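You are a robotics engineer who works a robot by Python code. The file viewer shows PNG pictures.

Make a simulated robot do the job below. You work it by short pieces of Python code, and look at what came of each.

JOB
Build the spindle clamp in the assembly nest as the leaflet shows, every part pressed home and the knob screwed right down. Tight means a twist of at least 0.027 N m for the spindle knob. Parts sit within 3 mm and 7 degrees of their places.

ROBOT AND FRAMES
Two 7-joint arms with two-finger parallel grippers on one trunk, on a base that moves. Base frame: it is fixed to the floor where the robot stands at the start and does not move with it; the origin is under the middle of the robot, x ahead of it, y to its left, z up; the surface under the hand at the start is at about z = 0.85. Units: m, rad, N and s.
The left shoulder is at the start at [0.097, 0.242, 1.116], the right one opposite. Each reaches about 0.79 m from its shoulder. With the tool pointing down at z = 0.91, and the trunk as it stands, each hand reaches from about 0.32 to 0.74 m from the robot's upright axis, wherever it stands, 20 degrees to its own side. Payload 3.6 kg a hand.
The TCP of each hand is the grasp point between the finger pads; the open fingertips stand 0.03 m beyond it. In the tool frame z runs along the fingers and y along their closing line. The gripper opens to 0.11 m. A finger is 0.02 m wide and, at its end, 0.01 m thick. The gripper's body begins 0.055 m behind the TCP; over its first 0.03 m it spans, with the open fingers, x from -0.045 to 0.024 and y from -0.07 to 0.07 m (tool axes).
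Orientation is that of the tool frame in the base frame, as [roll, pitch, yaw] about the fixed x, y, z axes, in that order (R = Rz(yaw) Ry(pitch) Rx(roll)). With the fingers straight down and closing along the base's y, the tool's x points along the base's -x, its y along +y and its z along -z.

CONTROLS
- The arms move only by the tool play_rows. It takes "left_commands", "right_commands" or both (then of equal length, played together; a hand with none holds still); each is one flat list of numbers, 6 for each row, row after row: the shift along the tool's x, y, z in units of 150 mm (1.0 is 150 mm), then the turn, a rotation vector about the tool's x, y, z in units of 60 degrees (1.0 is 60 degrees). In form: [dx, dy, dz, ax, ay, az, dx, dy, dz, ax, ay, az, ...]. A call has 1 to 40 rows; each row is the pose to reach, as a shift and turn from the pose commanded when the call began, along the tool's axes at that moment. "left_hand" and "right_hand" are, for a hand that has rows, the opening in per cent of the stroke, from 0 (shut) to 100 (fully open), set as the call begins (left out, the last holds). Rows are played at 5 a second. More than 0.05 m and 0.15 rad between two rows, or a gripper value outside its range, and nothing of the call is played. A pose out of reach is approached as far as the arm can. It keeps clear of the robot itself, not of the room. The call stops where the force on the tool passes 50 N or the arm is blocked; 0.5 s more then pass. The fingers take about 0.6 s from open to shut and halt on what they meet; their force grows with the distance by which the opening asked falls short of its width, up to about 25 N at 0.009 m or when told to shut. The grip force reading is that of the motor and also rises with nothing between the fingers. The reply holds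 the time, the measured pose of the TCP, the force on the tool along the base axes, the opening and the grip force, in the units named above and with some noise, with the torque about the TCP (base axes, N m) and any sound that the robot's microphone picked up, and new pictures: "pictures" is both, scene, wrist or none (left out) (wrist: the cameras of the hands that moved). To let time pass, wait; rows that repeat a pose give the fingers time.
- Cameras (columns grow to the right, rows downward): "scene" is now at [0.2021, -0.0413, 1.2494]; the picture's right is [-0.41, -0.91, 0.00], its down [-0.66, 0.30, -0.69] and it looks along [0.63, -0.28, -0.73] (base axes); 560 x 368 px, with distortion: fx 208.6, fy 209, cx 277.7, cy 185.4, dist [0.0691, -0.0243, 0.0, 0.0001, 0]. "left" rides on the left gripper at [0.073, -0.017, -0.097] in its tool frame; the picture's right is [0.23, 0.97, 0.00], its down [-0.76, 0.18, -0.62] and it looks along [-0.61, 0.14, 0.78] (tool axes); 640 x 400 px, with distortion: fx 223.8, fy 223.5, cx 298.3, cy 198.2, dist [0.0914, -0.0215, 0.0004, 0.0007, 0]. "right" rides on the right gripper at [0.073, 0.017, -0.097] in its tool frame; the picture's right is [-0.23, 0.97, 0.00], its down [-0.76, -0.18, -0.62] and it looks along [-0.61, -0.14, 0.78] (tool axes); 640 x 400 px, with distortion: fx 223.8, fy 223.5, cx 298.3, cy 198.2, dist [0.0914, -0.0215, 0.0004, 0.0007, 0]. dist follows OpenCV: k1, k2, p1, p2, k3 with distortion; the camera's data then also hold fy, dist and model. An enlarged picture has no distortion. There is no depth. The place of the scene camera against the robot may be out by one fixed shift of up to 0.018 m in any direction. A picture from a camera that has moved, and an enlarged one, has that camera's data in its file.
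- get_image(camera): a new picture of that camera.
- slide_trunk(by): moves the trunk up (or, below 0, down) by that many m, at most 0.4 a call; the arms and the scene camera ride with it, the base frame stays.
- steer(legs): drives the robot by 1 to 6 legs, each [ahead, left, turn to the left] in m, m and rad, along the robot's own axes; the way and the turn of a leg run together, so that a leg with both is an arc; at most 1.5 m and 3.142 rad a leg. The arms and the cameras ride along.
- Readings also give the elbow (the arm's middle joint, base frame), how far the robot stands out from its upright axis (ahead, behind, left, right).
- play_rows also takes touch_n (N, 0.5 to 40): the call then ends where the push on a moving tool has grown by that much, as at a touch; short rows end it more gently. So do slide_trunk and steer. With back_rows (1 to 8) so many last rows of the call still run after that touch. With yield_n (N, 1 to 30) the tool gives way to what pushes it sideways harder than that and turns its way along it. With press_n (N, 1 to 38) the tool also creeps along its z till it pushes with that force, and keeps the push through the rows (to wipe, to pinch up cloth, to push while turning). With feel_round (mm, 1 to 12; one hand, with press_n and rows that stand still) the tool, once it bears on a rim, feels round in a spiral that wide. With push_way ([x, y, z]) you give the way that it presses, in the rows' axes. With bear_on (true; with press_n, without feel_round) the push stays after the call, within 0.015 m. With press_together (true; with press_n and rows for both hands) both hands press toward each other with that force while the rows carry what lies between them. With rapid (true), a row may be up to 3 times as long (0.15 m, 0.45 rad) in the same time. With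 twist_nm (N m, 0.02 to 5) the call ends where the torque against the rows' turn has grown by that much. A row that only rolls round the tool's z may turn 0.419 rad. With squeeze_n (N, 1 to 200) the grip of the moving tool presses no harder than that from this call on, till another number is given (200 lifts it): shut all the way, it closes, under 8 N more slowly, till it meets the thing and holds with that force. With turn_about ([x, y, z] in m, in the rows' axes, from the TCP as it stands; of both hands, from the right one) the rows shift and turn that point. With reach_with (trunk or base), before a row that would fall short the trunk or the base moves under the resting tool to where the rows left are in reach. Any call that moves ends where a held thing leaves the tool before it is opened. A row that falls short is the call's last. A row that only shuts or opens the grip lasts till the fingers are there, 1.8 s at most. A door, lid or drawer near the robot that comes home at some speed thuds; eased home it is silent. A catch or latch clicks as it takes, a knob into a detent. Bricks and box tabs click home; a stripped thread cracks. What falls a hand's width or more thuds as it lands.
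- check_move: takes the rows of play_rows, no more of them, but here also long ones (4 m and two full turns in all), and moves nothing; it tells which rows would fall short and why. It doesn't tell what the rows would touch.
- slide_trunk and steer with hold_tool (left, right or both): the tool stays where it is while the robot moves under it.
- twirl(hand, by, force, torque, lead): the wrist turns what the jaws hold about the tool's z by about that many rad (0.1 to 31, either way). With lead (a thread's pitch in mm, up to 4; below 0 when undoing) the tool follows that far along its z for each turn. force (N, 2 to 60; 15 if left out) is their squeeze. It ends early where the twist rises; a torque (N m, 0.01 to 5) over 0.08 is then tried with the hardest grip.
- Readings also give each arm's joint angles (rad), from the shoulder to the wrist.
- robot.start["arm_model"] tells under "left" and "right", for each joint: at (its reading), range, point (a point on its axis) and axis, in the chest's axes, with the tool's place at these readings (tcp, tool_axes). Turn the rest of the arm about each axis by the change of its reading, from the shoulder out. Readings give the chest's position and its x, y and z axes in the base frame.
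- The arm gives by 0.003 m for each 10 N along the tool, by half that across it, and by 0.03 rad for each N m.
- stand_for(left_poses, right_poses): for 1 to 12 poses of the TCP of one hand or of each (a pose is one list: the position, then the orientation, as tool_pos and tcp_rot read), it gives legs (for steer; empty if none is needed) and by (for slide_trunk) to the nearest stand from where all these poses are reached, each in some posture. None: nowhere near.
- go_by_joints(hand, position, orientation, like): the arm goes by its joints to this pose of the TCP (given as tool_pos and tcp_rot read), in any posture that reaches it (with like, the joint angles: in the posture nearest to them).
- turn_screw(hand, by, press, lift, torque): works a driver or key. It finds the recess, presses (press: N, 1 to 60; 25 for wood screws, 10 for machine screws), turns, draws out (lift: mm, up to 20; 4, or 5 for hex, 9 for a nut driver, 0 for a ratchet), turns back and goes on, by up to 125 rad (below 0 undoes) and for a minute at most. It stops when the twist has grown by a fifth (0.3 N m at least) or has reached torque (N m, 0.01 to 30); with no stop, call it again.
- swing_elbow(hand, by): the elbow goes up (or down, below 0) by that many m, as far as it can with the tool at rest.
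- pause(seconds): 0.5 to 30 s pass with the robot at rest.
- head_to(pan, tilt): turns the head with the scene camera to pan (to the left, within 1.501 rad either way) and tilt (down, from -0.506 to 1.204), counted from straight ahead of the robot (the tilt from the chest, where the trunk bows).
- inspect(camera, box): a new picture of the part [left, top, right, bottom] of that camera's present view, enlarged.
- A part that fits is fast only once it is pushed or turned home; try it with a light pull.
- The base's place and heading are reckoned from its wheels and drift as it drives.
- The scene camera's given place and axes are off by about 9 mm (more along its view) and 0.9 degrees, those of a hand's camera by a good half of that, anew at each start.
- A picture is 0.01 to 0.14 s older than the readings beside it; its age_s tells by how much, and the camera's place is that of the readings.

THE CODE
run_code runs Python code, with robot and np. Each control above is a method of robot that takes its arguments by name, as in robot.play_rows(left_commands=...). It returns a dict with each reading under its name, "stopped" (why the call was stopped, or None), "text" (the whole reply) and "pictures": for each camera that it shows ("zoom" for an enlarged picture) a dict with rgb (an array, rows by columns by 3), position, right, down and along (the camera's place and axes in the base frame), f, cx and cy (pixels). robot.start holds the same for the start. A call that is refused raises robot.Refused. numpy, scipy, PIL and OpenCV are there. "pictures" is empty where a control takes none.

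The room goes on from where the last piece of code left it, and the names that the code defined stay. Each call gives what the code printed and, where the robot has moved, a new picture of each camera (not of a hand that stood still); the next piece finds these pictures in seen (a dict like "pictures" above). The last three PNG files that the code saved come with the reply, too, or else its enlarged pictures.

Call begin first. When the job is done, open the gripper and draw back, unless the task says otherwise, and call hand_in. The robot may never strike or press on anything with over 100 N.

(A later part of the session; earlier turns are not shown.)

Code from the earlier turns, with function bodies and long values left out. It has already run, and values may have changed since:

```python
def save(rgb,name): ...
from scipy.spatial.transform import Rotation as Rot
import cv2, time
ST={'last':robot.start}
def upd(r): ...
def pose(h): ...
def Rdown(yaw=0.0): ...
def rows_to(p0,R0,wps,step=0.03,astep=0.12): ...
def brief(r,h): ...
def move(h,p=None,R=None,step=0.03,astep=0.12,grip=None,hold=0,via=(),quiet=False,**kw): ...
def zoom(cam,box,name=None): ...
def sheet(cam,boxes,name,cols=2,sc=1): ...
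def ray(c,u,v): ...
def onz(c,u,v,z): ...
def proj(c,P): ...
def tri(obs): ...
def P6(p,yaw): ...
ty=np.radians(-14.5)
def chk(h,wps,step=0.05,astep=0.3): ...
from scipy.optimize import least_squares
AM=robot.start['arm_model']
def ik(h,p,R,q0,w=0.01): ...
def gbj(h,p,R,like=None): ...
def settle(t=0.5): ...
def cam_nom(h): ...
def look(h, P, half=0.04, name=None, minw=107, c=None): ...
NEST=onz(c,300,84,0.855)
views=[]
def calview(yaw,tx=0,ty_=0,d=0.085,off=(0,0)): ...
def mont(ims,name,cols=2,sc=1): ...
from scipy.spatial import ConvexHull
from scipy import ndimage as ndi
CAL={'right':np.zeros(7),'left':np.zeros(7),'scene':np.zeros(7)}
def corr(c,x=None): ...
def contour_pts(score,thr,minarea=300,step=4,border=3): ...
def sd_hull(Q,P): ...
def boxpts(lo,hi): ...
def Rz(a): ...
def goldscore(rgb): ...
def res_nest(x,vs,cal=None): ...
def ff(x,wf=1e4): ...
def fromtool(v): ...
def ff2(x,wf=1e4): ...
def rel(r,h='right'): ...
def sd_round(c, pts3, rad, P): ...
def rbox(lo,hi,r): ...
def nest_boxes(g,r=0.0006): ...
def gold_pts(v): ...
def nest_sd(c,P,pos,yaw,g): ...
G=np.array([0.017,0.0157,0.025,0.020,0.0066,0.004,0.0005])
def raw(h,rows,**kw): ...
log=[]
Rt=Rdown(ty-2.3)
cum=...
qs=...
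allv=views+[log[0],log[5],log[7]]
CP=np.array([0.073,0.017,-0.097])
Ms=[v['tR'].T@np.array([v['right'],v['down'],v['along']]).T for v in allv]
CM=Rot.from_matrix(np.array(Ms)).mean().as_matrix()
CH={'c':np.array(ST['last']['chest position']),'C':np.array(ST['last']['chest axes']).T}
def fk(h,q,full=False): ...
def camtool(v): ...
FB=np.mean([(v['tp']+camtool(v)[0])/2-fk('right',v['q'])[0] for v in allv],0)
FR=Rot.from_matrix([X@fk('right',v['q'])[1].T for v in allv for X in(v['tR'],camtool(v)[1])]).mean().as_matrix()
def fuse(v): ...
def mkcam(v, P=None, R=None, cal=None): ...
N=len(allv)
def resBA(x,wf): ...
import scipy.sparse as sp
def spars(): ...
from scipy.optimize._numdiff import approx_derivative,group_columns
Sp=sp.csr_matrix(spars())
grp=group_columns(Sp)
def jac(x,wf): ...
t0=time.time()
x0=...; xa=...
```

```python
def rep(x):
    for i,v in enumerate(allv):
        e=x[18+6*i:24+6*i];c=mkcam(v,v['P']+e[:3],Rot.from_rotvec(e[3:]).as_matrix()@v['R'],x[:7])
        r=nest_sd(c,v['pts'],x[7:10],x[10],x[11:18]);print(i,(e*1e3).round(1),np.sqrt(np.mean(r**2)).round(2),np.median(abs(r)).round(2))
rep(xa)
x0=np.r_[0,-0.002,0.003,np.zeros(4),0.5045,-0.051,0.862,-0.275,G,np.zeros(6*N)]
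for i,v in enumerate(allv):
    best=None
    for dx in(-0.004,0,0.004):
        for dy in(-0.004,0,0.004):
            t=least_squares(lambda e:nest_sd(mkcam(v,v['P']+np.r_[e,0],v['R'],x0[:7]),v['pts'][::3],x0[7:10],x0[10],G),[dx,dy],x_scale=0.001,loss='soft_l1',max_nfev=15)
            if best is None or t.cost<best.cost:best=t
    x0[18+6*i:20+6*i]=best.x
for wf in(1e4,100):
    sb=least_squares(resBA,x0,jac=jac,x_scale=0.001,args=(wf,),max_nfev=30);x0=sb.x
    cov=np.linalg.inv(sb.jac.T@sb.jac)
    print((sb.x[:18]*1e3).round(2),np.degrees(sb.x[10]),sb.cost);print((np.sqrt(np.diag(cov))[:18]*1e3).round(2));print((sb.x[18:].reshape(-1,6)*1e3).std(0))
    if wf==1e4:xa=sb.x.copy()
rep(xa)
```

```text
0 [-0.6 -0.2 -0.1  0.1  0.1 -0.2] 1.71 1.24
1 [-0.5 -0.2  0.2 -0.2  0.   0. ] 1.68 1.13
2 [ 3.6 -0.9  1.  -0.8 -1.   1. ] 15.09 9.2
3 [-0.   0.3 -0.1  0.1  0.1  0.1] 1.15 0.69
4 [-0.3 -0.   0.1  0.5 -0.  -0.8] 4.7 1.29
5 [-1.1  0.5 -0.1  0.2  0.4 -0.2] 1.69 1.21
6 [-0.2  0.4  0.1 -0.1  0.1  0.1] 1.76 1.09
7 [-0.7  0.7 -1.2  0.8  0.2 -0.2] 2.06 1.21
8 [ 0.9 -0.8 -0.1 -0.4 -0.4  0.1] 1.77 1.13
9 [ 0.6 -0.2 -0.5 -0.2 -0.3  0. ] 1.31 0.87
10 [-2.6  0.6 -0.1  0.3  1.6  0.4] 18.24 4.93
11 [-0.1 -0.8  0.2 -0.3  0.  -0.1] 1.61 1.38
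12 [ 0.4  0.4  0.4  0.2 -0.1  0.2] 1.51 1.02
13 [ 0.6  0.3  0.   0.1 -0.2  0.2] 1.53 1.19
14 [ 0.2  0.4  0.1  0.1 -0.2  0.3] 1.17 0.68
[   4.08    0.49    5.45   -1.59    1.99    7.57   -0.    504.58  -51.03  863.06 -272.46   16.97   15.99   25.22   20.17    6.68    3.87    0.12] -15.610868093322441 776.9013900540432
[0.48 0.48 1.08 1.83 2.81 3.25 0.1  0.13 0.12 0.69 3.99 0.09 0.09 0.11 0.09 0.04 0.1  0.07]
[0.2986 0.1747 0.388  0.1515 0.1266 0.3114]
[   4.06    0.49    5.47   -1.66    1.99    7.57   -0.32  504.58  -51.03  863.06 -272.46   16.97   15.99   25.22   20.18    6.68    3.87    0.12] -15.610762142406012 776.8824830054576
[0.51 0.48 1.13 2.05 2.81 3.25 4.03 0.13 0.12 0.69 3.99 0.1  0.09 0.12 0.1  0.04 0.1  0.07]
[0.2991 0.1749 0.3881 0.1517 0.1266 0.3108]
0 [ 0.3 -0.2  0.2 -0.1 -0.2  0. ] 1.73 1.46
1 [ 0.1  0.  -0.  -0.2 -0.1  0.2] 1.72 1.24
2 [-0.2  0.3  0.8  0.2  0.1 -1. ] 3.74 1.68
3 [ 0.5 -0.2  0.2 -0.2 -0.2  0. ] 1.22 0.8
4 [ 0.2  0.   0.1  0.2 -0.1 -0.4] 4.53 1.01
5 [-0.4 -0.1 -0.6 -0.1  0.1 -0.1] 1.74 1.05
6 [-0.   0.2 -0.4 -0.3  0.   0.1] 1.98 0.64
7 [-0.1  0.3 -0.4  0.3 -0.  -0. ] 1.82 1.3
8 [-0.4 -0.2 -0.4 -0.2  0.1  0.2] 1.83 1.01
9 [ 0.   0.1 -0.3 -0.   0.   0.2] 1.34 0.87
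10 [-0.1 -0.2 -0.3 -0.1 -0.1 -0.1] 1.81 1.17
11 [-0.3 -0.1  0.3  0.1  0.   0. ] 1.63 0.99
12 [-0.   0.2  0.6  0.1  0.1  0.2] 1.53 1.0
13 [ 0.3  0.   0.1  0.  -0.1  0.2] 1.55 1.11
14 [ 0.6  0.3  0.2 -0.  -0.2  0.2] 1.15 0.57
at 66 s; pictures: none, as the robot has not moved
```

```python
CAL['right']=xa[:7].copy();NP=xa[7:10].copy();NY=xa[10];G=xa[11:18].copy()
def est():
    r=ST['last'];P,R=fk('right',r['right_joint angles']);tp,tR=pose('right')
    dc=np.array(r['chest position'])-CH['c']
    if np.linalg.norm(dc)>0.004: print('CHEST MOVED',dc);return tp,tR
    return 0.68*(P+FB)+0.32*tp,Rot.from_matrix([FR@R,tR]).mean().as_matrix()
def flags(r):
    keys=('clock','left_','right_','trunk travel','robot x','stands out','chest','head pan','right joints allow','left joints allow')
    L=[l for l in r['text'].split('\n') if not l.startswith(keys)]
    if L or r['stopped']:print('  !!',r['stopped'],L)
def mv(p=None,R=None,step=0.03,astep=0.14,grip=None,hold=0,via=(),quiet=False,**kw):
    p0,R0=est()
    if p is None:p=p0
    if R is None:R=R0
    rows=rows_to(p0,R0,list(via)+[(p,R)],step,astep);rows+=[rows[-1]]*hold
    assert len(rows)<=40,len(rows)
    if grip is not None:kw['right_hand']=grip
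    r=upd(robot.play_rows(right_commands=[float(x) for r in rows for x in r],**kw));flags(r)
    if not quiet:st()
    return r
def st():
    r=ST['last'];p,R=est();yaw=np.arctan2(-R[1,0],-R[0,0])
    print('p',(p*1e3).round(1),'yaw %.2f'%np.degrees(yaw),'tilt',(R[:2,2]*1e3).round(0),'F',r['right_wrist_force'],'T',r['right_torque'],'w',r['right_grip_width'],'gf',r['right_gripper_force'],'q',np.round(r['right_joint angles'],2),'t',r['clock'])
def go(p,R,tol=0.0007,n=2,**kw):
    r=mv(p,R,quiet=True,**kw)
    if r['stopped'] or 'out of reach' in r['text']: st();return r
    settle(0.5)
    for i in range(n):
        p1,R1=est()
        if np.linalg.norm(p1-p)<tol and np.linalg.norm(Rot.from_matrix(R1.T@R).as_rotvec())<0.004:break
        r=mv(p,R,quiet=True,hold=1);settle(0.5)
    st();return r
def shot(P,half=0.04,name=None,minw=107):
    c=dict(cam_nom('right'));c['tp'],c['tR']=pose('right');c['q']=ST['last']['right_joint angles'];fuse(c)
    cc=mkcam(c);uv=proj(cc,P)[0];d=np.linalg.norm(np.array(P)-cc['position'])
    w=min(640,max(minw,2*half/d*c['f']*1.6));hh=w/1.6
    l=np.clip(uv[0]-w/2,0,640-w);t=np.clip(uv[1]-hh/2,0,400-hh)
    z=dict(zoom('right',[round(l),round(t),round(l+w),round(t+hh)],name));z['P'],z['R']=c['P'],c['R']
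    out=mkcam(z);out.update(P=c['P'],R=c['R'],w=ST['last']['right_grip_width'],full=cc);return out
def full():
    c=dict(cam_nom('right'));c['tp'],c['tR']=pose('right');c['q']=ST['last']['right_joint angles'];fuse(c);return mkcam(c)
BP=np.array([0.339,-0.325,0.86])
chk('right',[([0.45,-0.2,0.97],Rdown(-1.8)),([0.339,-0.325,0.95],Rdown(-1.57))])
mv([0.339,-0.325,0.95],Rdown(-1.57),via=[([0.45,-0.2,0.97],Rdown(-1.8))]);settle()
bv=[shot(BP,0.035,'a.png')]
```

```text
every row is in reach
p [ 338.8 -326.2  950. ] yaw -89.78 tilt [3. 3.] F [0.2, -0.1, -0.3] T [0.01, -0.01, -0.03] w 0.1099 gf 0.1 q [ 1.38  2.07 -1.66  2.21 -2.07  1.4  -1.82] t 68.9
at 69 s; pictures: scene, right, a.png
```

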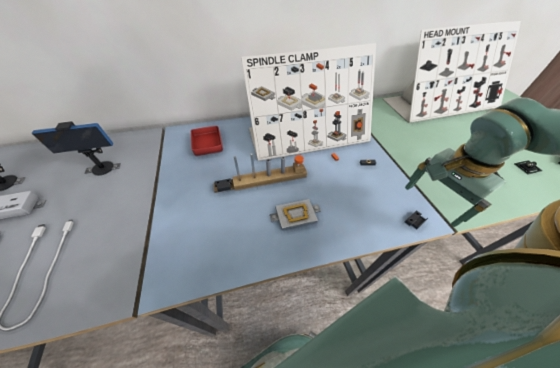

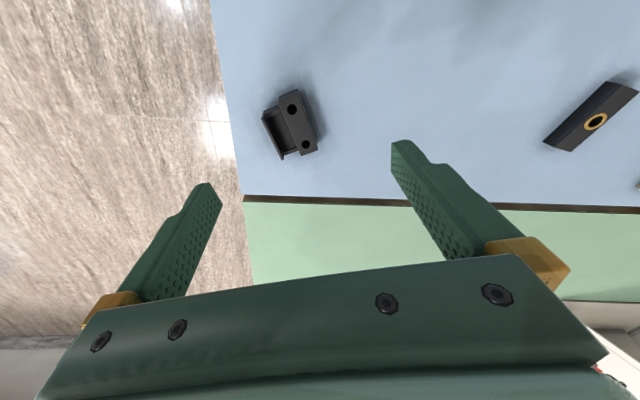

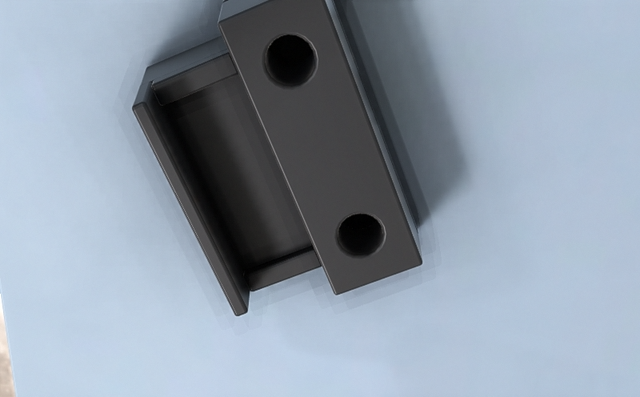

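```python
BP=onz(bv[0],300,140,0.862);print(BP)
bv=[shot(BP,0.038)]
for yaw,off in[(-0.5,0.02),(-2.7,0.02),(-3.9,0.03)]:
    R=Rdown(yaw);mv(BP+[0,0,0.075]+R[:,0]*off,R);settle();bv.append(shot(BP,0.038))
mont(bv,'a.png',sc=1.25)
```

```text
[ 0.3383 -0.3144  0.862 ]
p [ 320.7 -303.5  937.5] yaw -28.44 tilt [1. 2.] F [0.0, -1.1, -0.4] T [-0.01, 0.0, 0.01] w 0.1099 gf 0.0 q [ 1.22  2.09 -1.64  2.3  -2.07  1.24 -2.74] t 71.4
CHEST MOVED [ 0.0016  0.0007 -0.0055]
p [ 356.2 -305.2  936.4] yaw -154.90 tilt [-4.  8.] F [-0.4, 0.4, -0.3] T [0.02, -0.02, 0.0] w 0.1099 gf 0.1 q [ 1.53  2.   -1.78  2.23 -2.16  1.48 -0.62] t 75.4
CHEST MOVED [ 0.0015  0.0008 -0.0055]
CHEST MOVED [ 0.0019 -0.0002 -0.0051]
p [ 360.8 -335.6  935.6] yaw 136.17 tilt [-5. -2.] F [-0.9, -0.1, 0.0] T [0.05, 0.02, -0.03] w 0.1099 gf 0.1 q [ 1.71  2.02 -1.87  2.13 -2.21  1.59  0.43] t 78.1
at 79 s; pictures: scene, right, a.png
```

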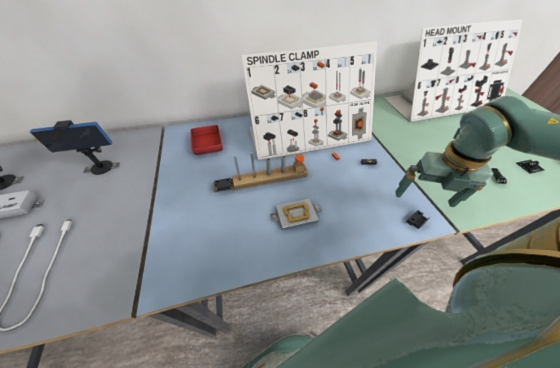

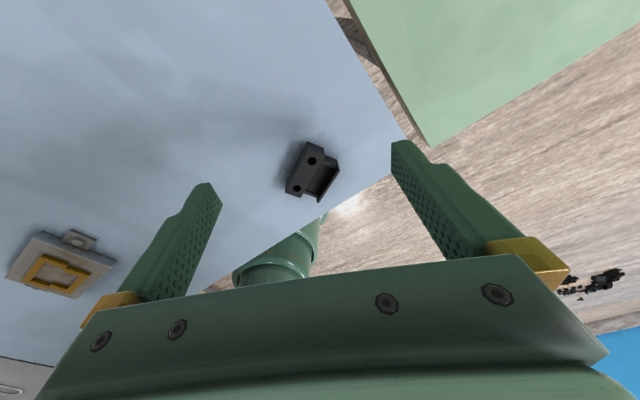

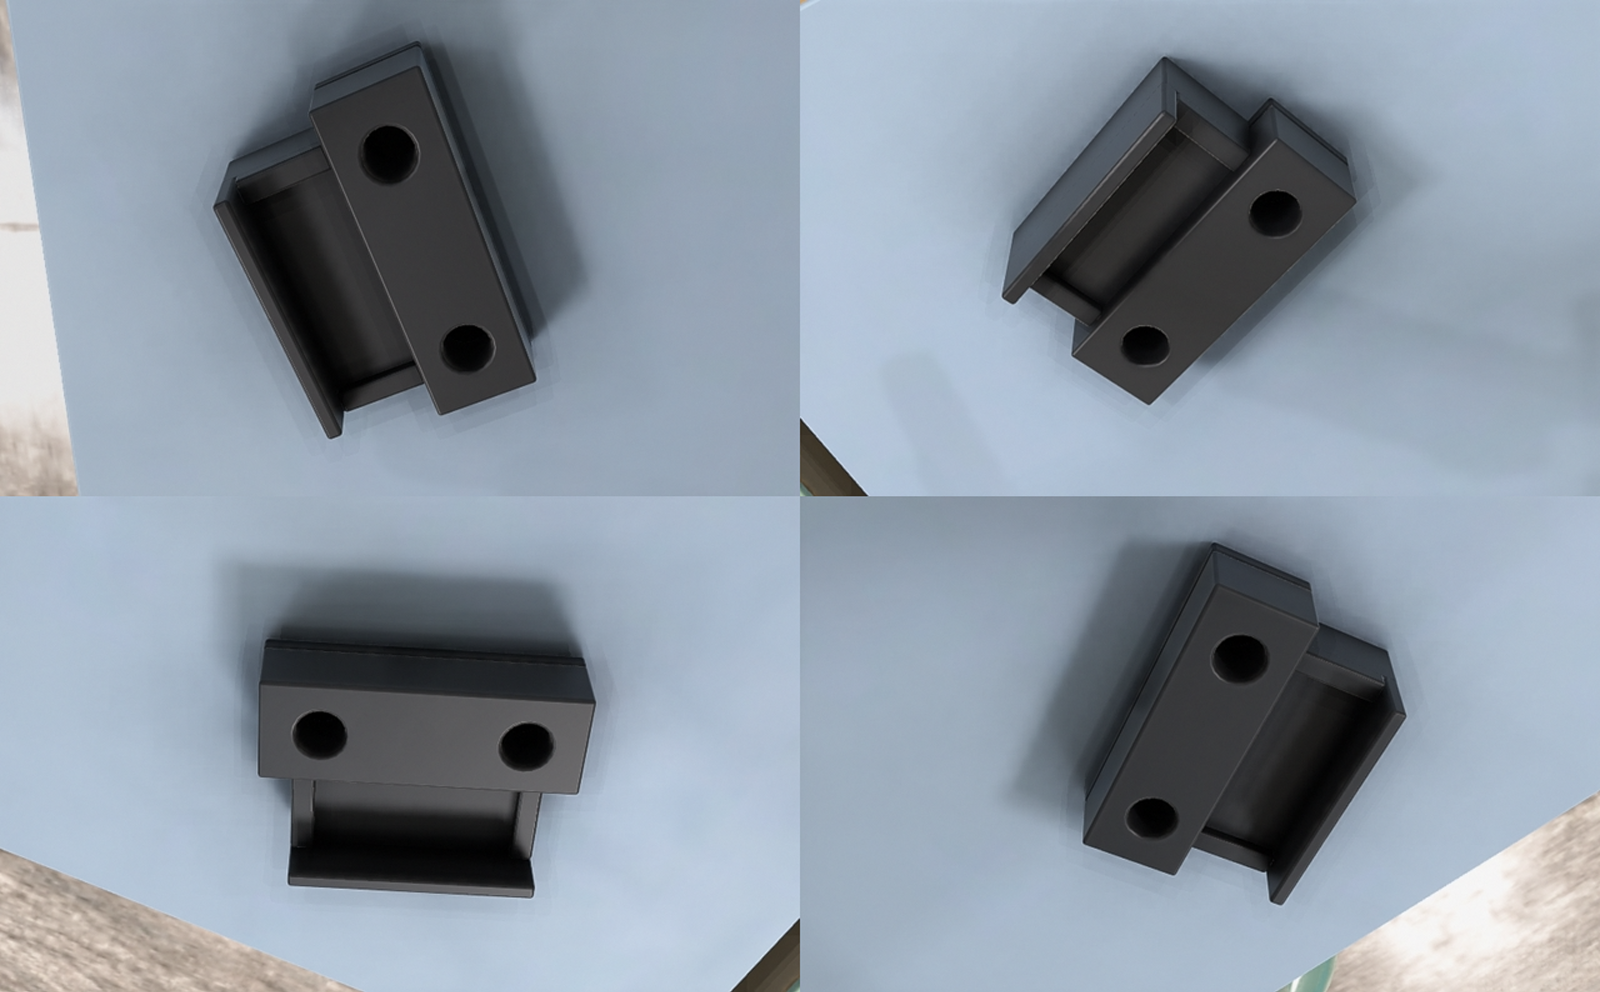

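```python
CHL=[]
def upd(r):
    d=dict(ST['last']); d.update({k:v for k,v in r.items() if k!='pictures'}); ST['last']=d
    if 'chest position' in r:
        c=np.array(r['chest position']);C=np.array(r['chest axes']).T
        if CHL and (np.linalg.norm(c-CH['c'])>0.003 or np.abs(C-CH['C']).max()>0.0022):
            print('chest moved',((c-CH['c'])*1e3).round(1));CHL.clear()
        if not CHL or np.linalg.norm(c-CHL[-1][0])>0.0003:CHL.append((c,C))
        del CHL[:-8]
        CH['c']=np.mean([a for a,b in CHL],0);CH['C']=Rot.from_matrix([b for a,b in CHL]).mean().as_matrix()
    return r
old=fk('right',ST['last']['right_joint angles'])[0];settle();new=fk('right',ST['last']['right_joint angles'])[0];print(new-old)
for v in bv[2:]:v['position']=v['position']+0.5*(new-old)
def T(vs,pts,sc=1.25,cols=2,W=640,H=397):
    obs=[]
    for i,(v,p) in enumerate(zip(vs,pts)):
        if p is None:continue
        obs.append((v,(p[0]+.5)/sc-.5-(i%cols)*W,(p[1]+.5)/sc-.5-(i//cols)*H))
    return tri(obs)
print([v['rgb'].shape for v in bv])
F={'hL':[(389,155),(1275,213),(320,735),(1152,817)],'hR':[(467,348),(1145,345),(527,746),(1240,658)],
'backL':[(420,67),(1356,200),(260,683),(1083,843)],'frontL':[(311,113),(1276,138),(258,776),(1175,875)],'backR':[(536,380),(1150,404),(595,702),(1220,585)],'frontR':[(440,415),(1073,353),(579,793),(1319,625)],
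'wallL':[(215,206),(1164,109),(289,884),(1281,905)],'wallR':[(331,438),(1003,297),(534,897),(1406,713)],'botBL':[(418,41),None,(268,639),None],'botFL':[(232,160),(1164,57),None,None],'botBR':[None,None,(583,658),(1214,543)]}
PF={}
for n,p in F.items(): PF[n],e=T(bv,p);print(n,(PF[n]*1e3).round(1),e)
d=PF['hL']-PF['hR'];BY=np.arctan2(d[1],d[0])-np.pi/2;BC=(PF['hL']+PF['hR'])/2;print(np.degrees(BY))
for n in PF:print(n,((PF[n]-BC)@Rz(BY)*1e3).round(1))
```

```text
[ 0.002   0.0003 -0.0058]
[(397, 640, 3), (397, 640, 3), (397, 640, 3), (397, 640, 3)]
hL [ 340.4 -301.6  864.2] [0.5, 0.5, 0.5, 0.3]
hR [ 344.9 -331.6  864.1] [0.5, 0.5, 0.5, 0.3]
backL [ 346.9 -291.6  864.1] [0.3, 0.3, 0.5, 0.3]
frontL [ 331.4 -293.9  864.1] [0.3, 0.5, 0.7, 0.5]
backR [ 353.9 -339.2  864.2] [0.4, 0.5, 0.5, 0.6]
frontR [ 338.5 -341.6  863.8] [0.5, 0.4, 0.4, 0.3]
wallL [ 316.1 -301.2  869. ] [0.3, 0.3, 0.6, 0.4]
wallR [ 321.8 -339.   869. ] [0.5, 0.5, 0.4, 0.3]
botBL [ 346.4 -291.9  848.1] [0.2, 0.2]
botFL [ 316.3 -301.   851.5] [0.4, 0.4]
botBR [ 353.7 -339.1  849.6] [0.4, 0.4]
8.399920740203088
hL [ 0.  15.2  0. ]
hR [ -0.  -15.2  -0. ]
backL [ 7.9 24.1 -0.1]
frontL [-7.8 24.1 -0.1]
backR [  7.8 -24.    0. ]
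frontR [ -7.8 -24.1  -0.4]
wallL [-24.   19.1   4.8]
wallR [-23.9 -19.1   4.8]
botBL [  7.3  23.9 -16. ]
botFL [-23.8  19.3 -12.7]
botBR [  7.6 -23.8 -14.5]
at 79 s; pictures: scene
```

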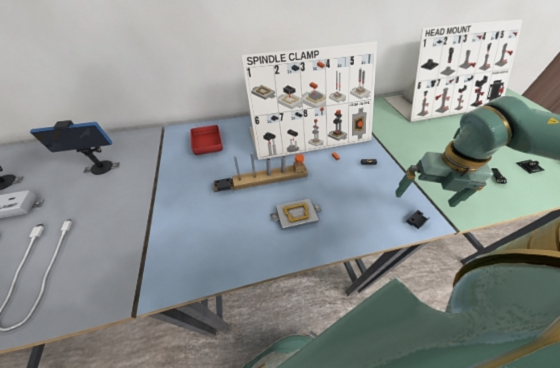

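```python
GP=BC+Rz(BY)@[-0.008,0,0];RG=Rdown(BY-np.pi/2)
go([GP[0],GP[1],0.95],RG)
def grip(w=None,pct=None,n=4,**kw):
    if pct is None:pct=100*w/0.11
    r=upd(robot.play_rows(right_commands=[0.]*6*n,right_hand=float(pct),**kw));flags(r);st();return r
def toolshot(pt,half=0.03,name=None):
    p,R=est();return shot(p+R@np.array(pt),half,name)
fv=[]
for w in(0.06,0.0):
    grip(w);settle();fv.append(toolshot([0,0,0.02],0.04))
grip(0.06)
mont(fv,'a.png',sc=1.25)
```

```text
p [ 334.4 -318.   950.1] yaw -81.59 tilt [ 3. -1.] F [-0.3, 0.8, -0.3] T [-0.02, -0.04, 0.01] w 0.1099 gf 0.0 q [ 1.3   2.09 -1.61  2.26 -2.05  1.36 -1.92] t 83.6
p [ 334.8 -318.5  949.5] yaw -81.54 tilt [ 3. -0.] F [0.3, 0.3, 0.6] T [0.01, 0.02, -0.03] w 0.0594 gf 0.0 q [ 1.3   2.09 -1.62  2.25 -2.05  1.35 -1.92] t 84.9
p [ 334.4 -318.8  949.9] yaw -81.61 tilt [ 2. -1.] F [0.5, -0.3, -0.9] T [0.01, -0.02, 0.0] w 0.0 gf 19.7 q [ 1.3   2.09 -1.61  2.25 -2.05  1.35 -1.92] t 86.8
p [ 334.1 -318.3  949.9] yaw -81.57 tilt [ 1. -1.] F [0.2, -0.2, 0.2] T [-0.01, 0.02, 0.02] w 0.0602 gf 0.0 q [ 1.3   2.09 -1.61  2.25 -2.05  1.35 -1.92] t 88.7
at 89 s; pictures: scene, right, a.png
```

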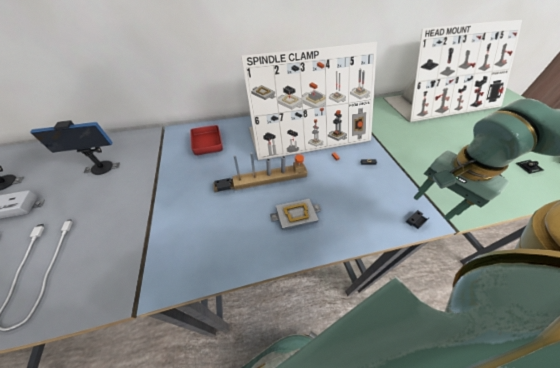

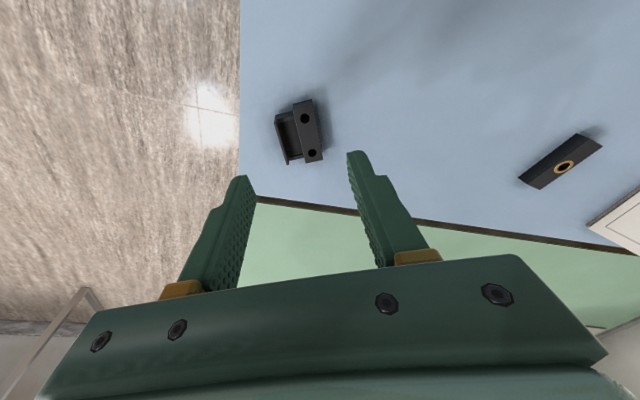

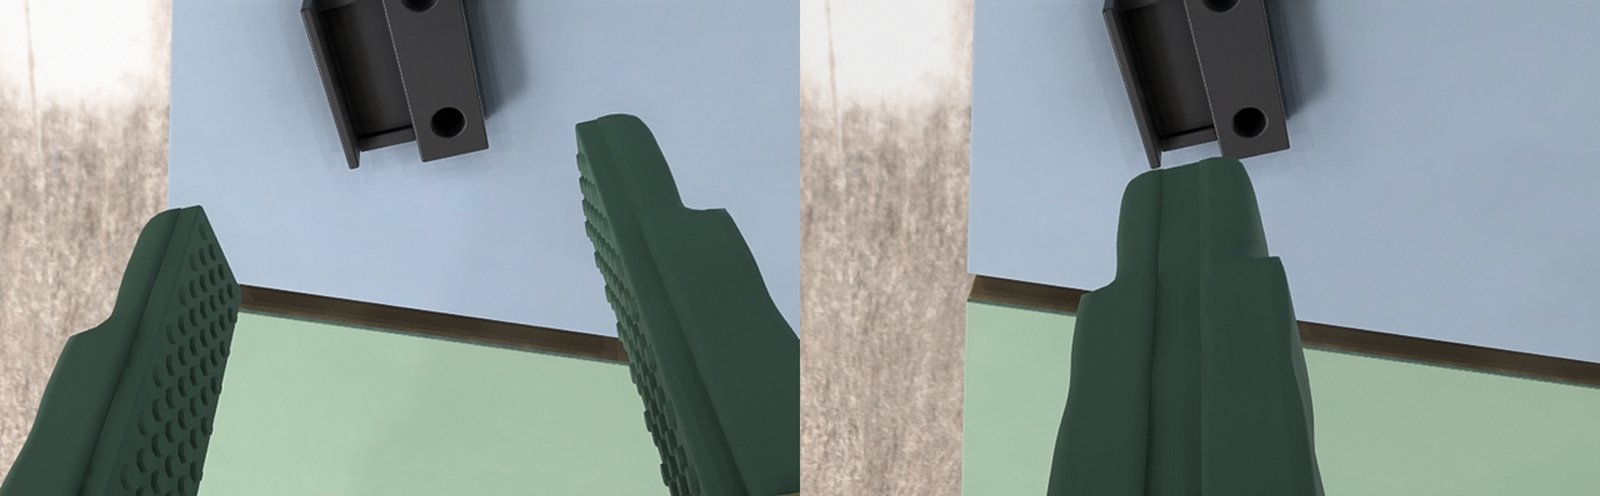

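```python
def intool(v):
    d=dict(v);d['position']=v['R'].T@(v['position']-v['P'])
    for k in('right','down','along'):d[k]=v['R'].T@v[k]
    return d
def onplane(c,u,v,ax,val):
    o,d=ray(c,u,v);return o+d*(val-o[ax])/d[ax]
c=intool(fv[0]);c2=intool(fv[1])
s_=lambda p,ox=0:((p[0]+.5)/1.25-.5-ox,(p[1]+.5)/1.25-.5)
for n,p,y in[('Lnear',(201,205),-0.0297),('Lfar',(240,286),-0.0297),('Rnear',(576,124),0.0297)]:
    print(n,onplane(c,*s_(p),1,y)*1e3,onplane(c,*s_(p),2,0.03)*1e3)
print(onplane(c2,*s_((1181,166),640),2,0.03)*1e3,onplane(c2,*s_((1127,185),640),2,0.03)*1e3,onplane(c2,*s_((1243,163),640),2,0.03)*1e3)
print(onplane(c2,*s_((1084,294),640),0,0.01)*1e3,onplane(c2,*s_((1279,257),640),0,0.01)*1e3,onplane(c2,*s_((1050,495),640),0,0.012)*1e3,onplane(c2,*s_((1320,495),640),0,0.012)*1e3)
```

```text
Lnear [ 11.7771 -29.7     25.1084] [  9.039  -31.6787  30.    ]
Lfar [ -6.116 -29.7    26.151] [ -8.8366 -31.2432  30.    ]
Rnear [16.63   29.7    16.8251] [ 9.2815 31.184  30.    ]
[ 9.1809 -0.4838 30.    ] [  7.8026 -10.0273  30.    ] [ 7.3515  9.4358 30.    ]
[ 10.     -13.6646  -0.5074] [10.     13.2801 -0.6846] [ 12.     -13.0457 -36.1052] [ 12.      14.1348 -41.2222]
at 89 s; pictures: none, as the robot has not moved
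```

```python
go([GP[0],GP[1],0.91],RG)
go([GP[0],GP[1],0.8855],RG,step=0.008,touch_n=5)
v=toolshot([0,0,0.025],0.04,'a.png')
```

```text
p [ 334.7 -318.2  909.8] yaw -81.59 tilt [ 2. -1.] F [0.0, -0.1, 0.1] T [0.0, -0.02, -0.02] w 0.0602 gf 0.1 q [ 1.31  2.03 -1.75  2.21 -2.1   1.23 -1.84] t 91.5
p [ 334.6 -317.1  885.4] yaw -81.57 tilt [ 3. -1.] F [0.0, 0.8, 0.3] T [0.02, 0.01, -0.01] w 0.0602 gf 0.2 q [ 1.3   1.98 -1.82  2.18 -2.13  1.14 -1.78] t 93.3
at 93 s; pictures: scene, right, a.png
```

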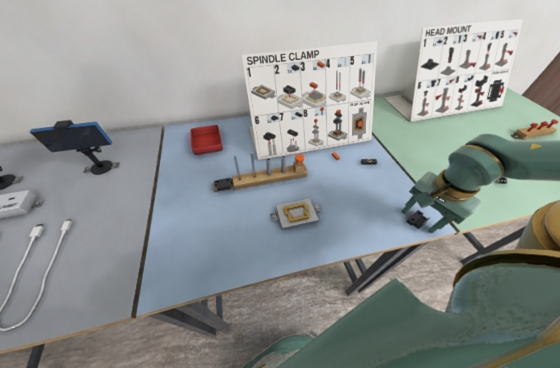

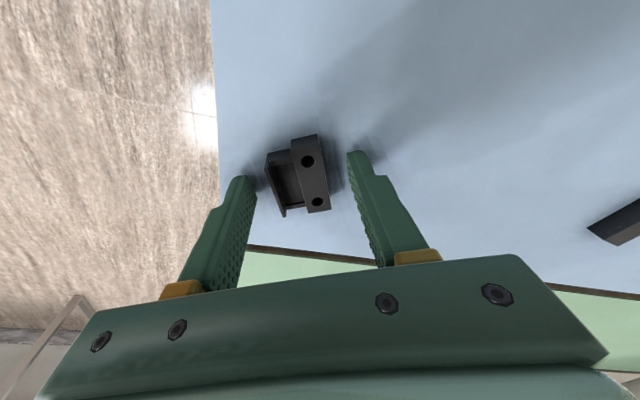

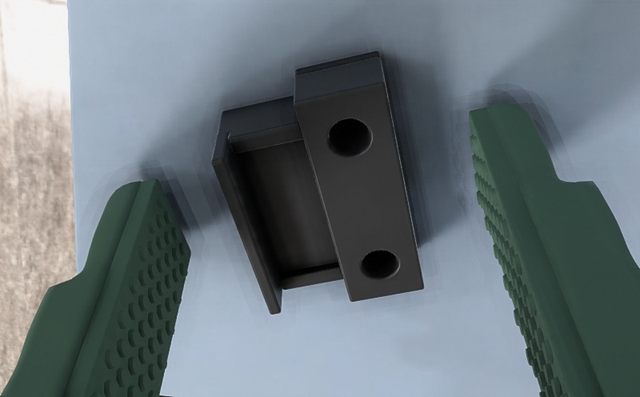

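```python
grip(0.038);grip(0.0,squeeze_n=15,n=6)
va=toolshot([0,0,0.025],0.035)
p,R=est();mv(p+[0,0,0.06],RG,step=0.015);settle()
vb=toolshot([0,0,0.025],0.035);mont([va,vb],'a.png',sc=1.25)
```

```text
p [ 334.8 -317.   884.9] yaw -81.54 tilt [ 2. -0.] F [-0.4, -0.6, -0.3] T [0.02, 0.01, 0.02] w 0.0382 gf 0.0 q [ 1.3   1.98 -1.82  2.17 -2.13  1.14 -1.78] t 94.4
p [ 335.  -317.5  886. ] yaw -81.62 tilt [1. 0.] F [-0.2, -0.5, 2.5] T [-0.03, -0.03, -0.04] w 0.0314 gf 13.6 q [ 1.3   1.98 -1.82  2.17 -2.12  1.15 -1.78] t 96.2
chest moved [-1.5  0.6  4. ]
p [ 334.4 -316.3  944.4] yaw -81.56 tilt [ 1. -1.] F [0.7, 0.2, 0.6] T [0.0, 0.03, 0.01] w 0.0314 gf 13.1 q [ 1.32  2.07 -1.66  2.25 -2.07  1.34 -1.9 ] t 97.6
at 98 s; pictures: scene, right, a.png
```

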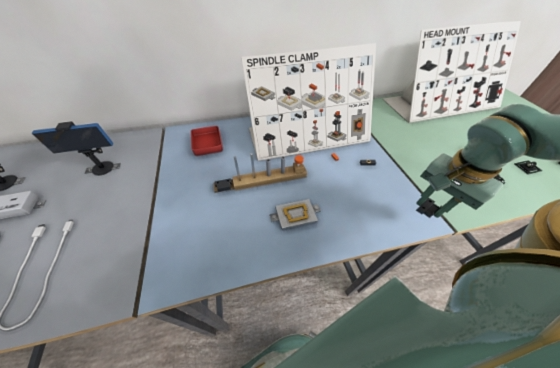

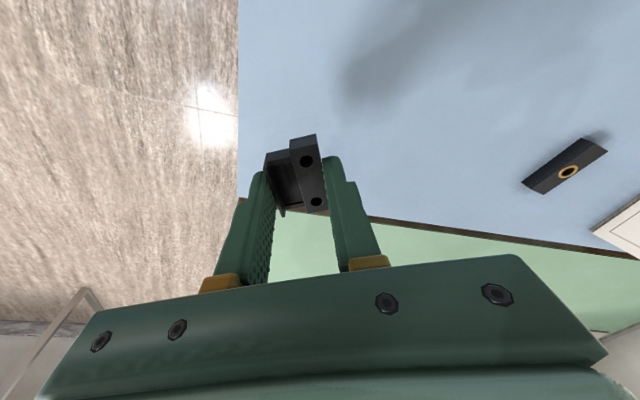

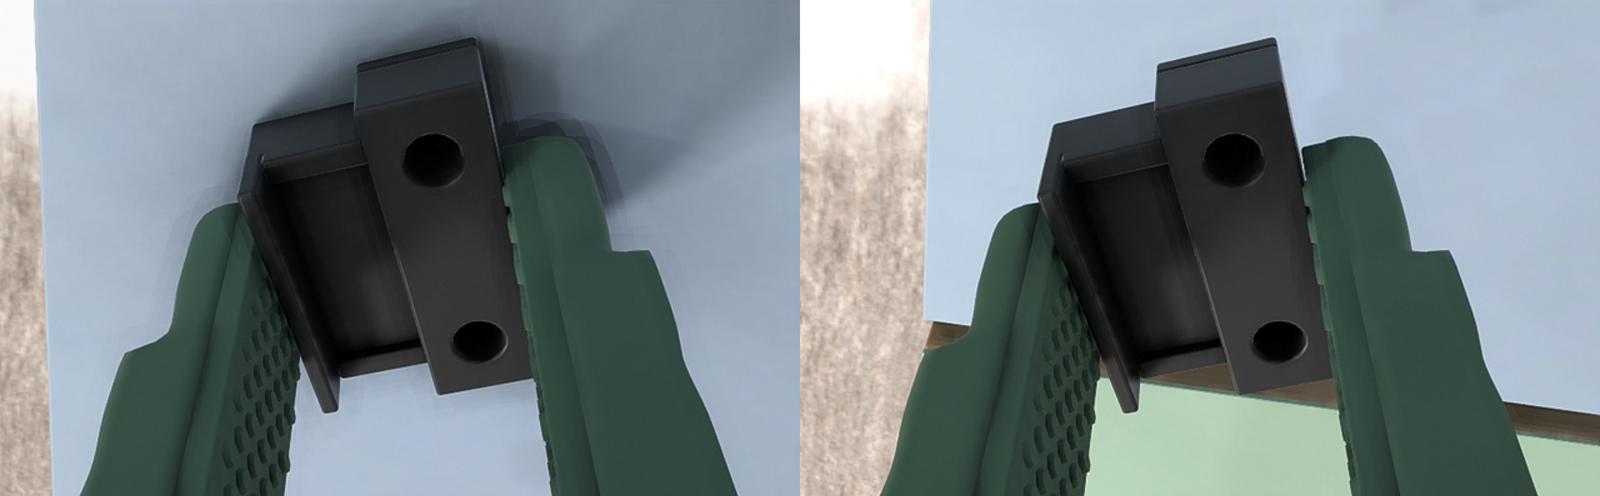

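```python
PL={n:(PF[n]-BC)@Rz(BY) for n in PF}
def pnp(c,model,pts,p0,R0,rw=0.0):
    model=np.array(model);pts=np.array(pts,float)
    def f(x): return np.r_[(proj(c,model@(Rot.from_rotvec(x[3:]).as_matrix()@R0).T+x[:3])-pts).ravel(),x[3:5]*rw]
    s=least_squares(f,np.r_[p0,0,0,0],x_scale=0.001)
    return s.x[:3],Rot.from_rotvec(s.x[3:]).as_matrix()@R0,s.x[3:],np.sqrt(np.mean(s.fun**2))
cl={'hL':(1233,160),'hR':(1278,341),'backL':(1286,81),'frontL':(1155,111),'frontR':(1238,394),'wallL':(1038,195),'wallR':(1125,412),'botFL':(1053,124)}
Rpt=RG.T@Rz(BY)
for rw in(0,300):
    pt,Rt_,rv,e=pnp(intool(vb),[PL[n] for n in cl],[s_(cl[n],640) for n in cl],[0,0.008,0.021],Rpt,rw);print(pt*1e3,np.degrees(rv),e)
RN=Rdown(NY-np.pi/2)
def fitnest(v,p0=None):
    P=gold_pts(v);best=None
    for dx,dy in[(0,0),(.003,0),(-.003,0),(0,.003),(0,-.003)]:
        t=least_squares(lambda y:np.r_[nest_sd(v,P,y[:3],y[3],G),(y[2]-NP[2])/0.0003],np.r_[NP+[dx,dy,0],NY],loss='cauchy',f_scale=2,x_scale=0.001)
        if best is None or t.cost<best.cost:best=t
    print('nest',(best.x[:3]*1e3).round(2),round(np.degrees(best.x[3]),2),len(P),np.median(abs(best.fun)).round(2));return best.x
NC=NP+Rz(NY)@[(G[0]-G[1])/2,0,0]
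go([NC[0],NC[1],0.95],RN);v=shot(NP,0.042,'a.png');fitnest(v)
```

```text
[ 0.1823  8.2251 19.5458] [0.3424 0.7681 0.0908] 0.6878966308610334
[-0.0263  8.1651 19.8186] [0.0561 0.159  0.0092] 0.8304303355239716
p [505.5 -51.4 950.3] yaw -105.36 tilt [-2. -1.] F [0.8, 0.0, 0.2] T [-0.02, -0.03, 0.03] w 0.0314 gf 13.9 q [ 1.41  1.04 -1.51  2.2  -2.37  1.82 -0.71] t 103.7
nest [504.54 -50.22 865.08] -15.64 160 0.7
at 104 s; pictures: scene, right, a.png
```

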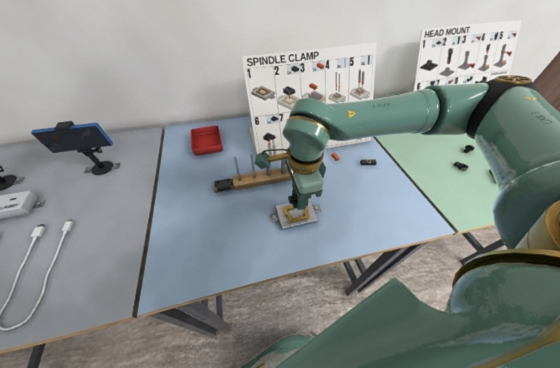

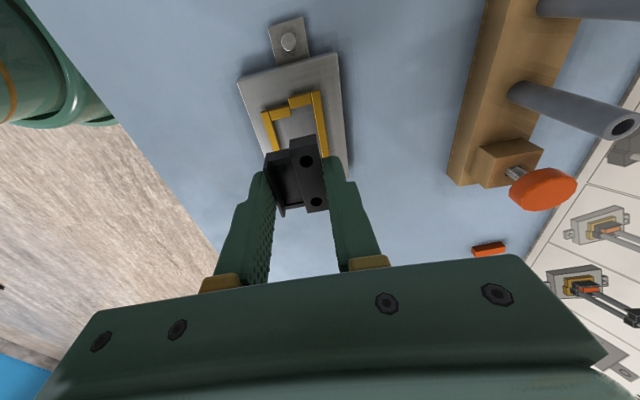

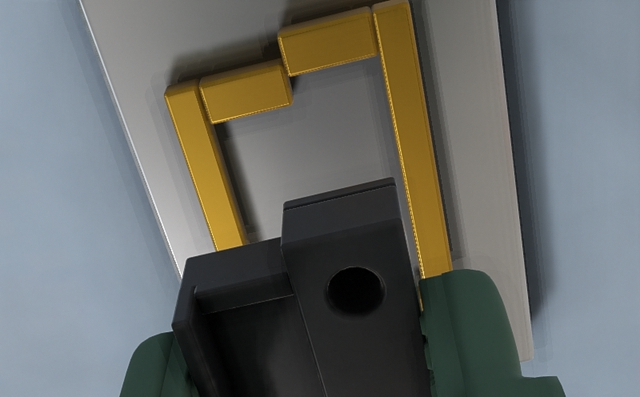

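```python
TG=NC+Rz(NY)@[-0.0002,0,0]
go([TG[0],TG[1],0.907],RN,step=0.015,touch_n=4)
v=shot(NP+[0,0.012,0.004],0.035,'a.png');x=fitnest(v)
print('part centre rel nest (mm)',((v['P']+v['R']@(pt+Rpt@[-0.008,0,-0.015]))-x[:3])@Rz(x[3])*1e3, (G[0]-G[1])/2*1e3)
```

```text
p [505.5 -51.1 906.2] yaw -105.41 tilt [7. 3.] F [0.2, 0.7, 0.4] T [0.03, -0.03, -0.02] w 0.0314 gf 13.8 q [ 1.31  1.02 -1.54  2.16 -2.44  1.72 -0.67] t 108.6
nest [505.19 -49.9  864.59] -15.69 124 1.06
part centre rel nest (mm) [ 0.7171 -1.0334  6.5625] 0.48792601866277757
at 109 s; pictures: scene, right, a.png
```

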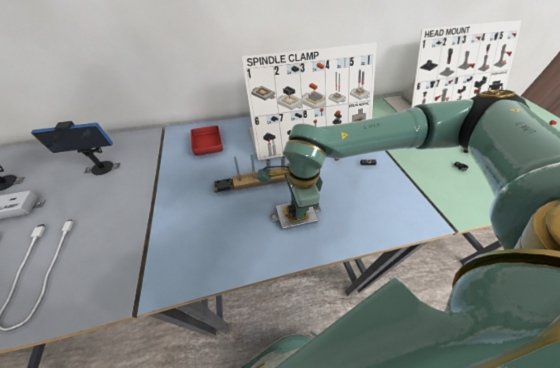

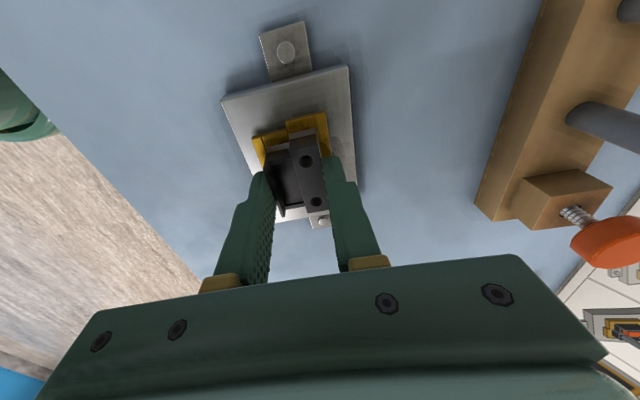

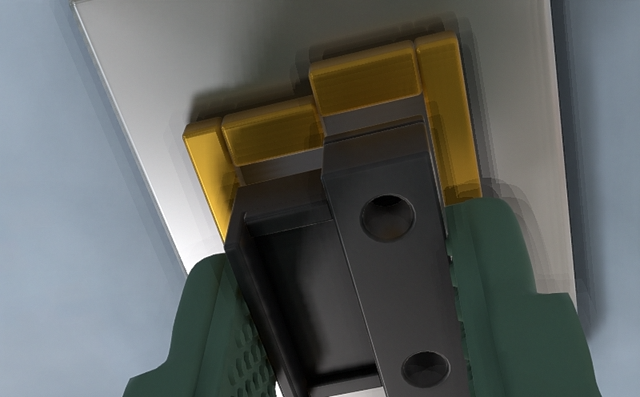

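```python
def rel(d,rv=(0,0,0),step=0.002,hold=0,**kw):
    # world-frame relative move from the commanded pose
    p,R=est();d=R.T@np.array(d,float);rv=R.T@np.array(rv,float);n=int(max(1,np.ceil(np.linalg.norm(d)/step),np.ceil(np.linalg.norm(rv)/0.1)))
    rows=[list(d*i/n)+list(rv*i/n) for i in range(1,n+1)];rows+=[rows[-1]]*hold
    r=raw('right',rows,**kw);flags(r);st();return r
A_=Rz(NY)[:,0];B_=Rz(NY)[:,1];Z_=np.array([0,0,1.])
r=rel(-0.0003*A_+0.0004*B_-0.012*Z_,step=0.001,touch_n=4)
settle();st()
v=shot(NP+[0,0.012,0.004],0.035,'a.png');x=fitnest(v)
```

```text
!! stopped in row 13 (right hand): the force on the tool changed by as much as was asked; the commanded pose now lies on the row's line, as far along as the tool got ["stopped in row 13 (right hand): the force on the tool changed by as much as was asked; the commanded pose now lies on the row's line, as far along as the tool got"]
p [506.1 -50.7 898.2] yaw -105.49 tilt [8. 4.] F [-0.4, -0.7, 1.2] T [0.03, 0.04, -0.05] w 0.0314 gf 13.7 q [ 1.29  1.02 -1.55  2.15 -2.45  1.7  -0.66] t 111.7
p [506.1 -50.7 898.2] yaw -105.49 tilt [8. 4.] F [-1.2, 0.7, 1.2] T [0.02, 0.07, -0.04] w 0.0314 gf 13.2 q [ 1.29  1.02 -1.55  2.15 -2.45  1.7  -0.66] t 112.2
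nest [505.61 -50.36 863.21] -15.8 129 1.56
at 112 s; pictures: scene, right, a.png
```

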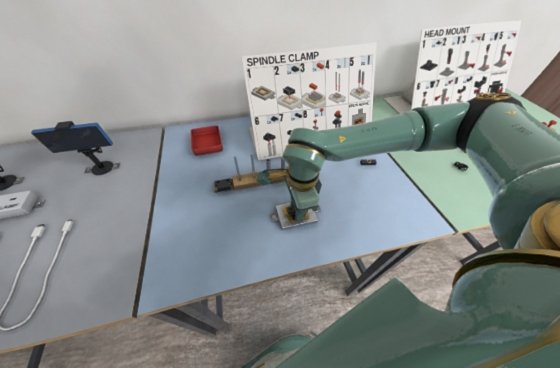

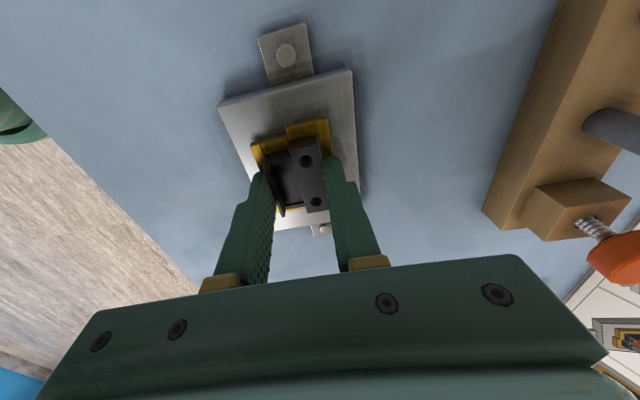

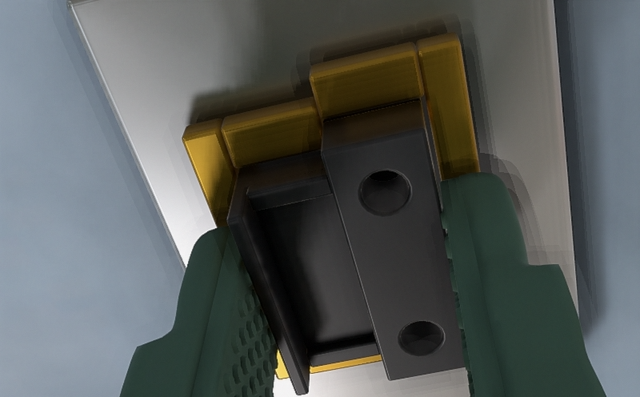

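```python
r=raw('right',[[0]*6]*6,press_n=8);flags(r);st()
grip(0.05)
p,R=est();mv(p+[0,0,0.045],RN,step=0.015);settle()
HP=NP+Rz(NY)@[0.0005,0,0.015]
nv=[shot(HP,0.035)]
mv(HP+[0,0,0.06],Rdown(NY));settle();nv.append(shot(HP,0.035))
mont(nv,'a.png',sc=1.25)
```

```text
p [505.5 -50.5 897.4] yaw -105.38 tilt [3. 2.] F [-1.0, -1.1, 8.8] T [-0.08, 0.23, 0.05] w 0.0314 gf 13.9 q [ 1.29  1.01 -1.55  2.14 -2.44  1.7  -0.66] t 113.6
p [506.5 -50.9 897.3] yaw -105.44 tilt [2. 0.] F [0.5, -0.5, 0.7] T [0.04, -0.01, 0.01] w 0.05 gf 0.0 q [ 1.29  1.01 -1.55  2.14 -2.44  1.7  -0.66] t 115.2
p [504.7 -50.9 939.6] yaw -105.40 tilt [4. 1.] F [0.0, 1.2, 0.3] T [-0.02, -0.04, -0.01] w 0.05 gf 0.1 q [ 1.38  1.04 -1.52  2.2  -2.39  1.8  -0.7 ] t 116.4
p [505.2 -50.6 937.7] yaw -15.82 tilt [0. 5.] F [-0.3, 0.9, -0.6] T [0.01, -0.03, -0.01] w 0.05 gf 0.2 q [ 1.58  1.03 -1.75  2.19 -2.28  1.65 -2.17] t 119.7
at 120 s; pictures: scene, right, a.png
```

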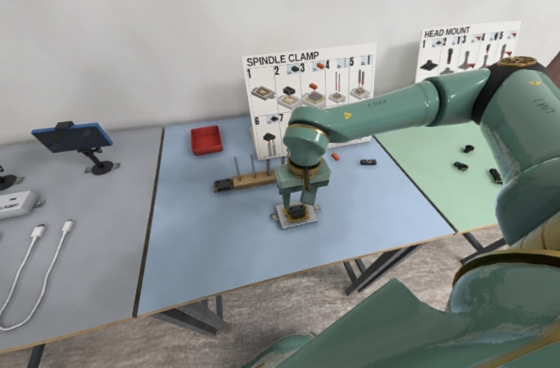

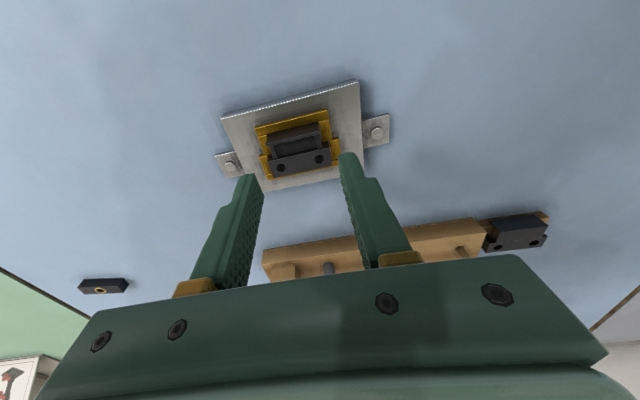

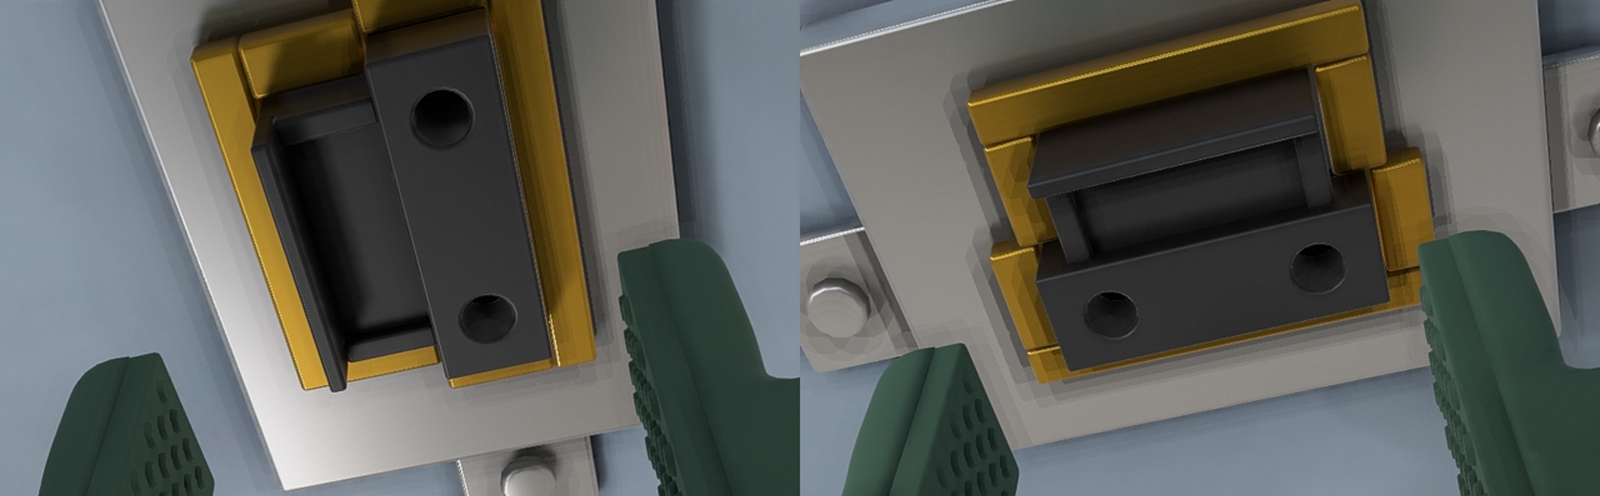

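```python
for n,p in {'hL':[(442,117),(1317,268)],'hR':[(487,318),(1111,315)],'backL':[(493,34),(1389,301)],'frontL':[(368,68),(1370,200)],'backR':[(552,357),(1068,370)],'frontR':[(446,379),(1037,281)],'endL_in_back':[(381,123),(1309,212)],'endL_out_back':[(375,100),(1334,207)],'endR_in_back':[(431,330),(1090,258)],'endR_out_back':[(435,346),(1068,264)]}.items():
    P,e=T(nv,p);print(n,(P*1e3).round(1),((P-NP)@Rz(NY)*1e3).round(1),e)
PP=np.array([0.645,-0.30,0.855])
mv([0.59,-0.27,0.96],Rdown(-0.9),via=[([0.51,-0.08,0.97],Rdown(-0.4))]);settle()
pv=[shot(PP,0.035,'a.png')]
```

```text
hL [517.7 -39.2 875.1] [ 9.5 14.9 12.1] [0.2, 0.2]
hR [509.5 -68.6 875.7] [  9.5 -15.6  12.6] [0.1, 0.1]
backL [528.1 -32.8 874.6] [17.8 23.9 11.5] [0.1, 0.1]
frontL [512.3 -28.7 874.7] [ 1.5 23.6 11.6] [0.2, 0.2]
backR [514.8 -79.6 874.9] [ 17.6 -24.8  11.8] [0.0, 0.0]
frontR [499.5 -74.7 876. ] [  1.5 -24.2  12.9] [0.0, 0.0]
endL_in_back [510.1 -36.6 873.7] [ 1.4 15.4 10.6] [0.2, 0.2]
endL_out_back [511.  -33.3 874.1] [ 1.4 18.8 11. ] [0.1, 0.1]
endR_in_back [501.1 -67.  874.1] [  0.9 -16.4  11. ] [0.2, 0.2]
endR_out_back [500.3 -70.1 873.9] [  1.  -19.5  10.8] [0.1, 0.1]
p [ 589.6 -269.1  960.9] yaw -51.19 tilt [4. 3.] F [0.7, 0.3, -0.3] T [-0.04, -0.01, 0.02] w 0.05 gf 0.1 q [ 1.62  1.26 -1.67  1.61 -2.1   1.67 -2.4 ] t 122.6
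at 123 s; pictures: scene, right, a.png
```

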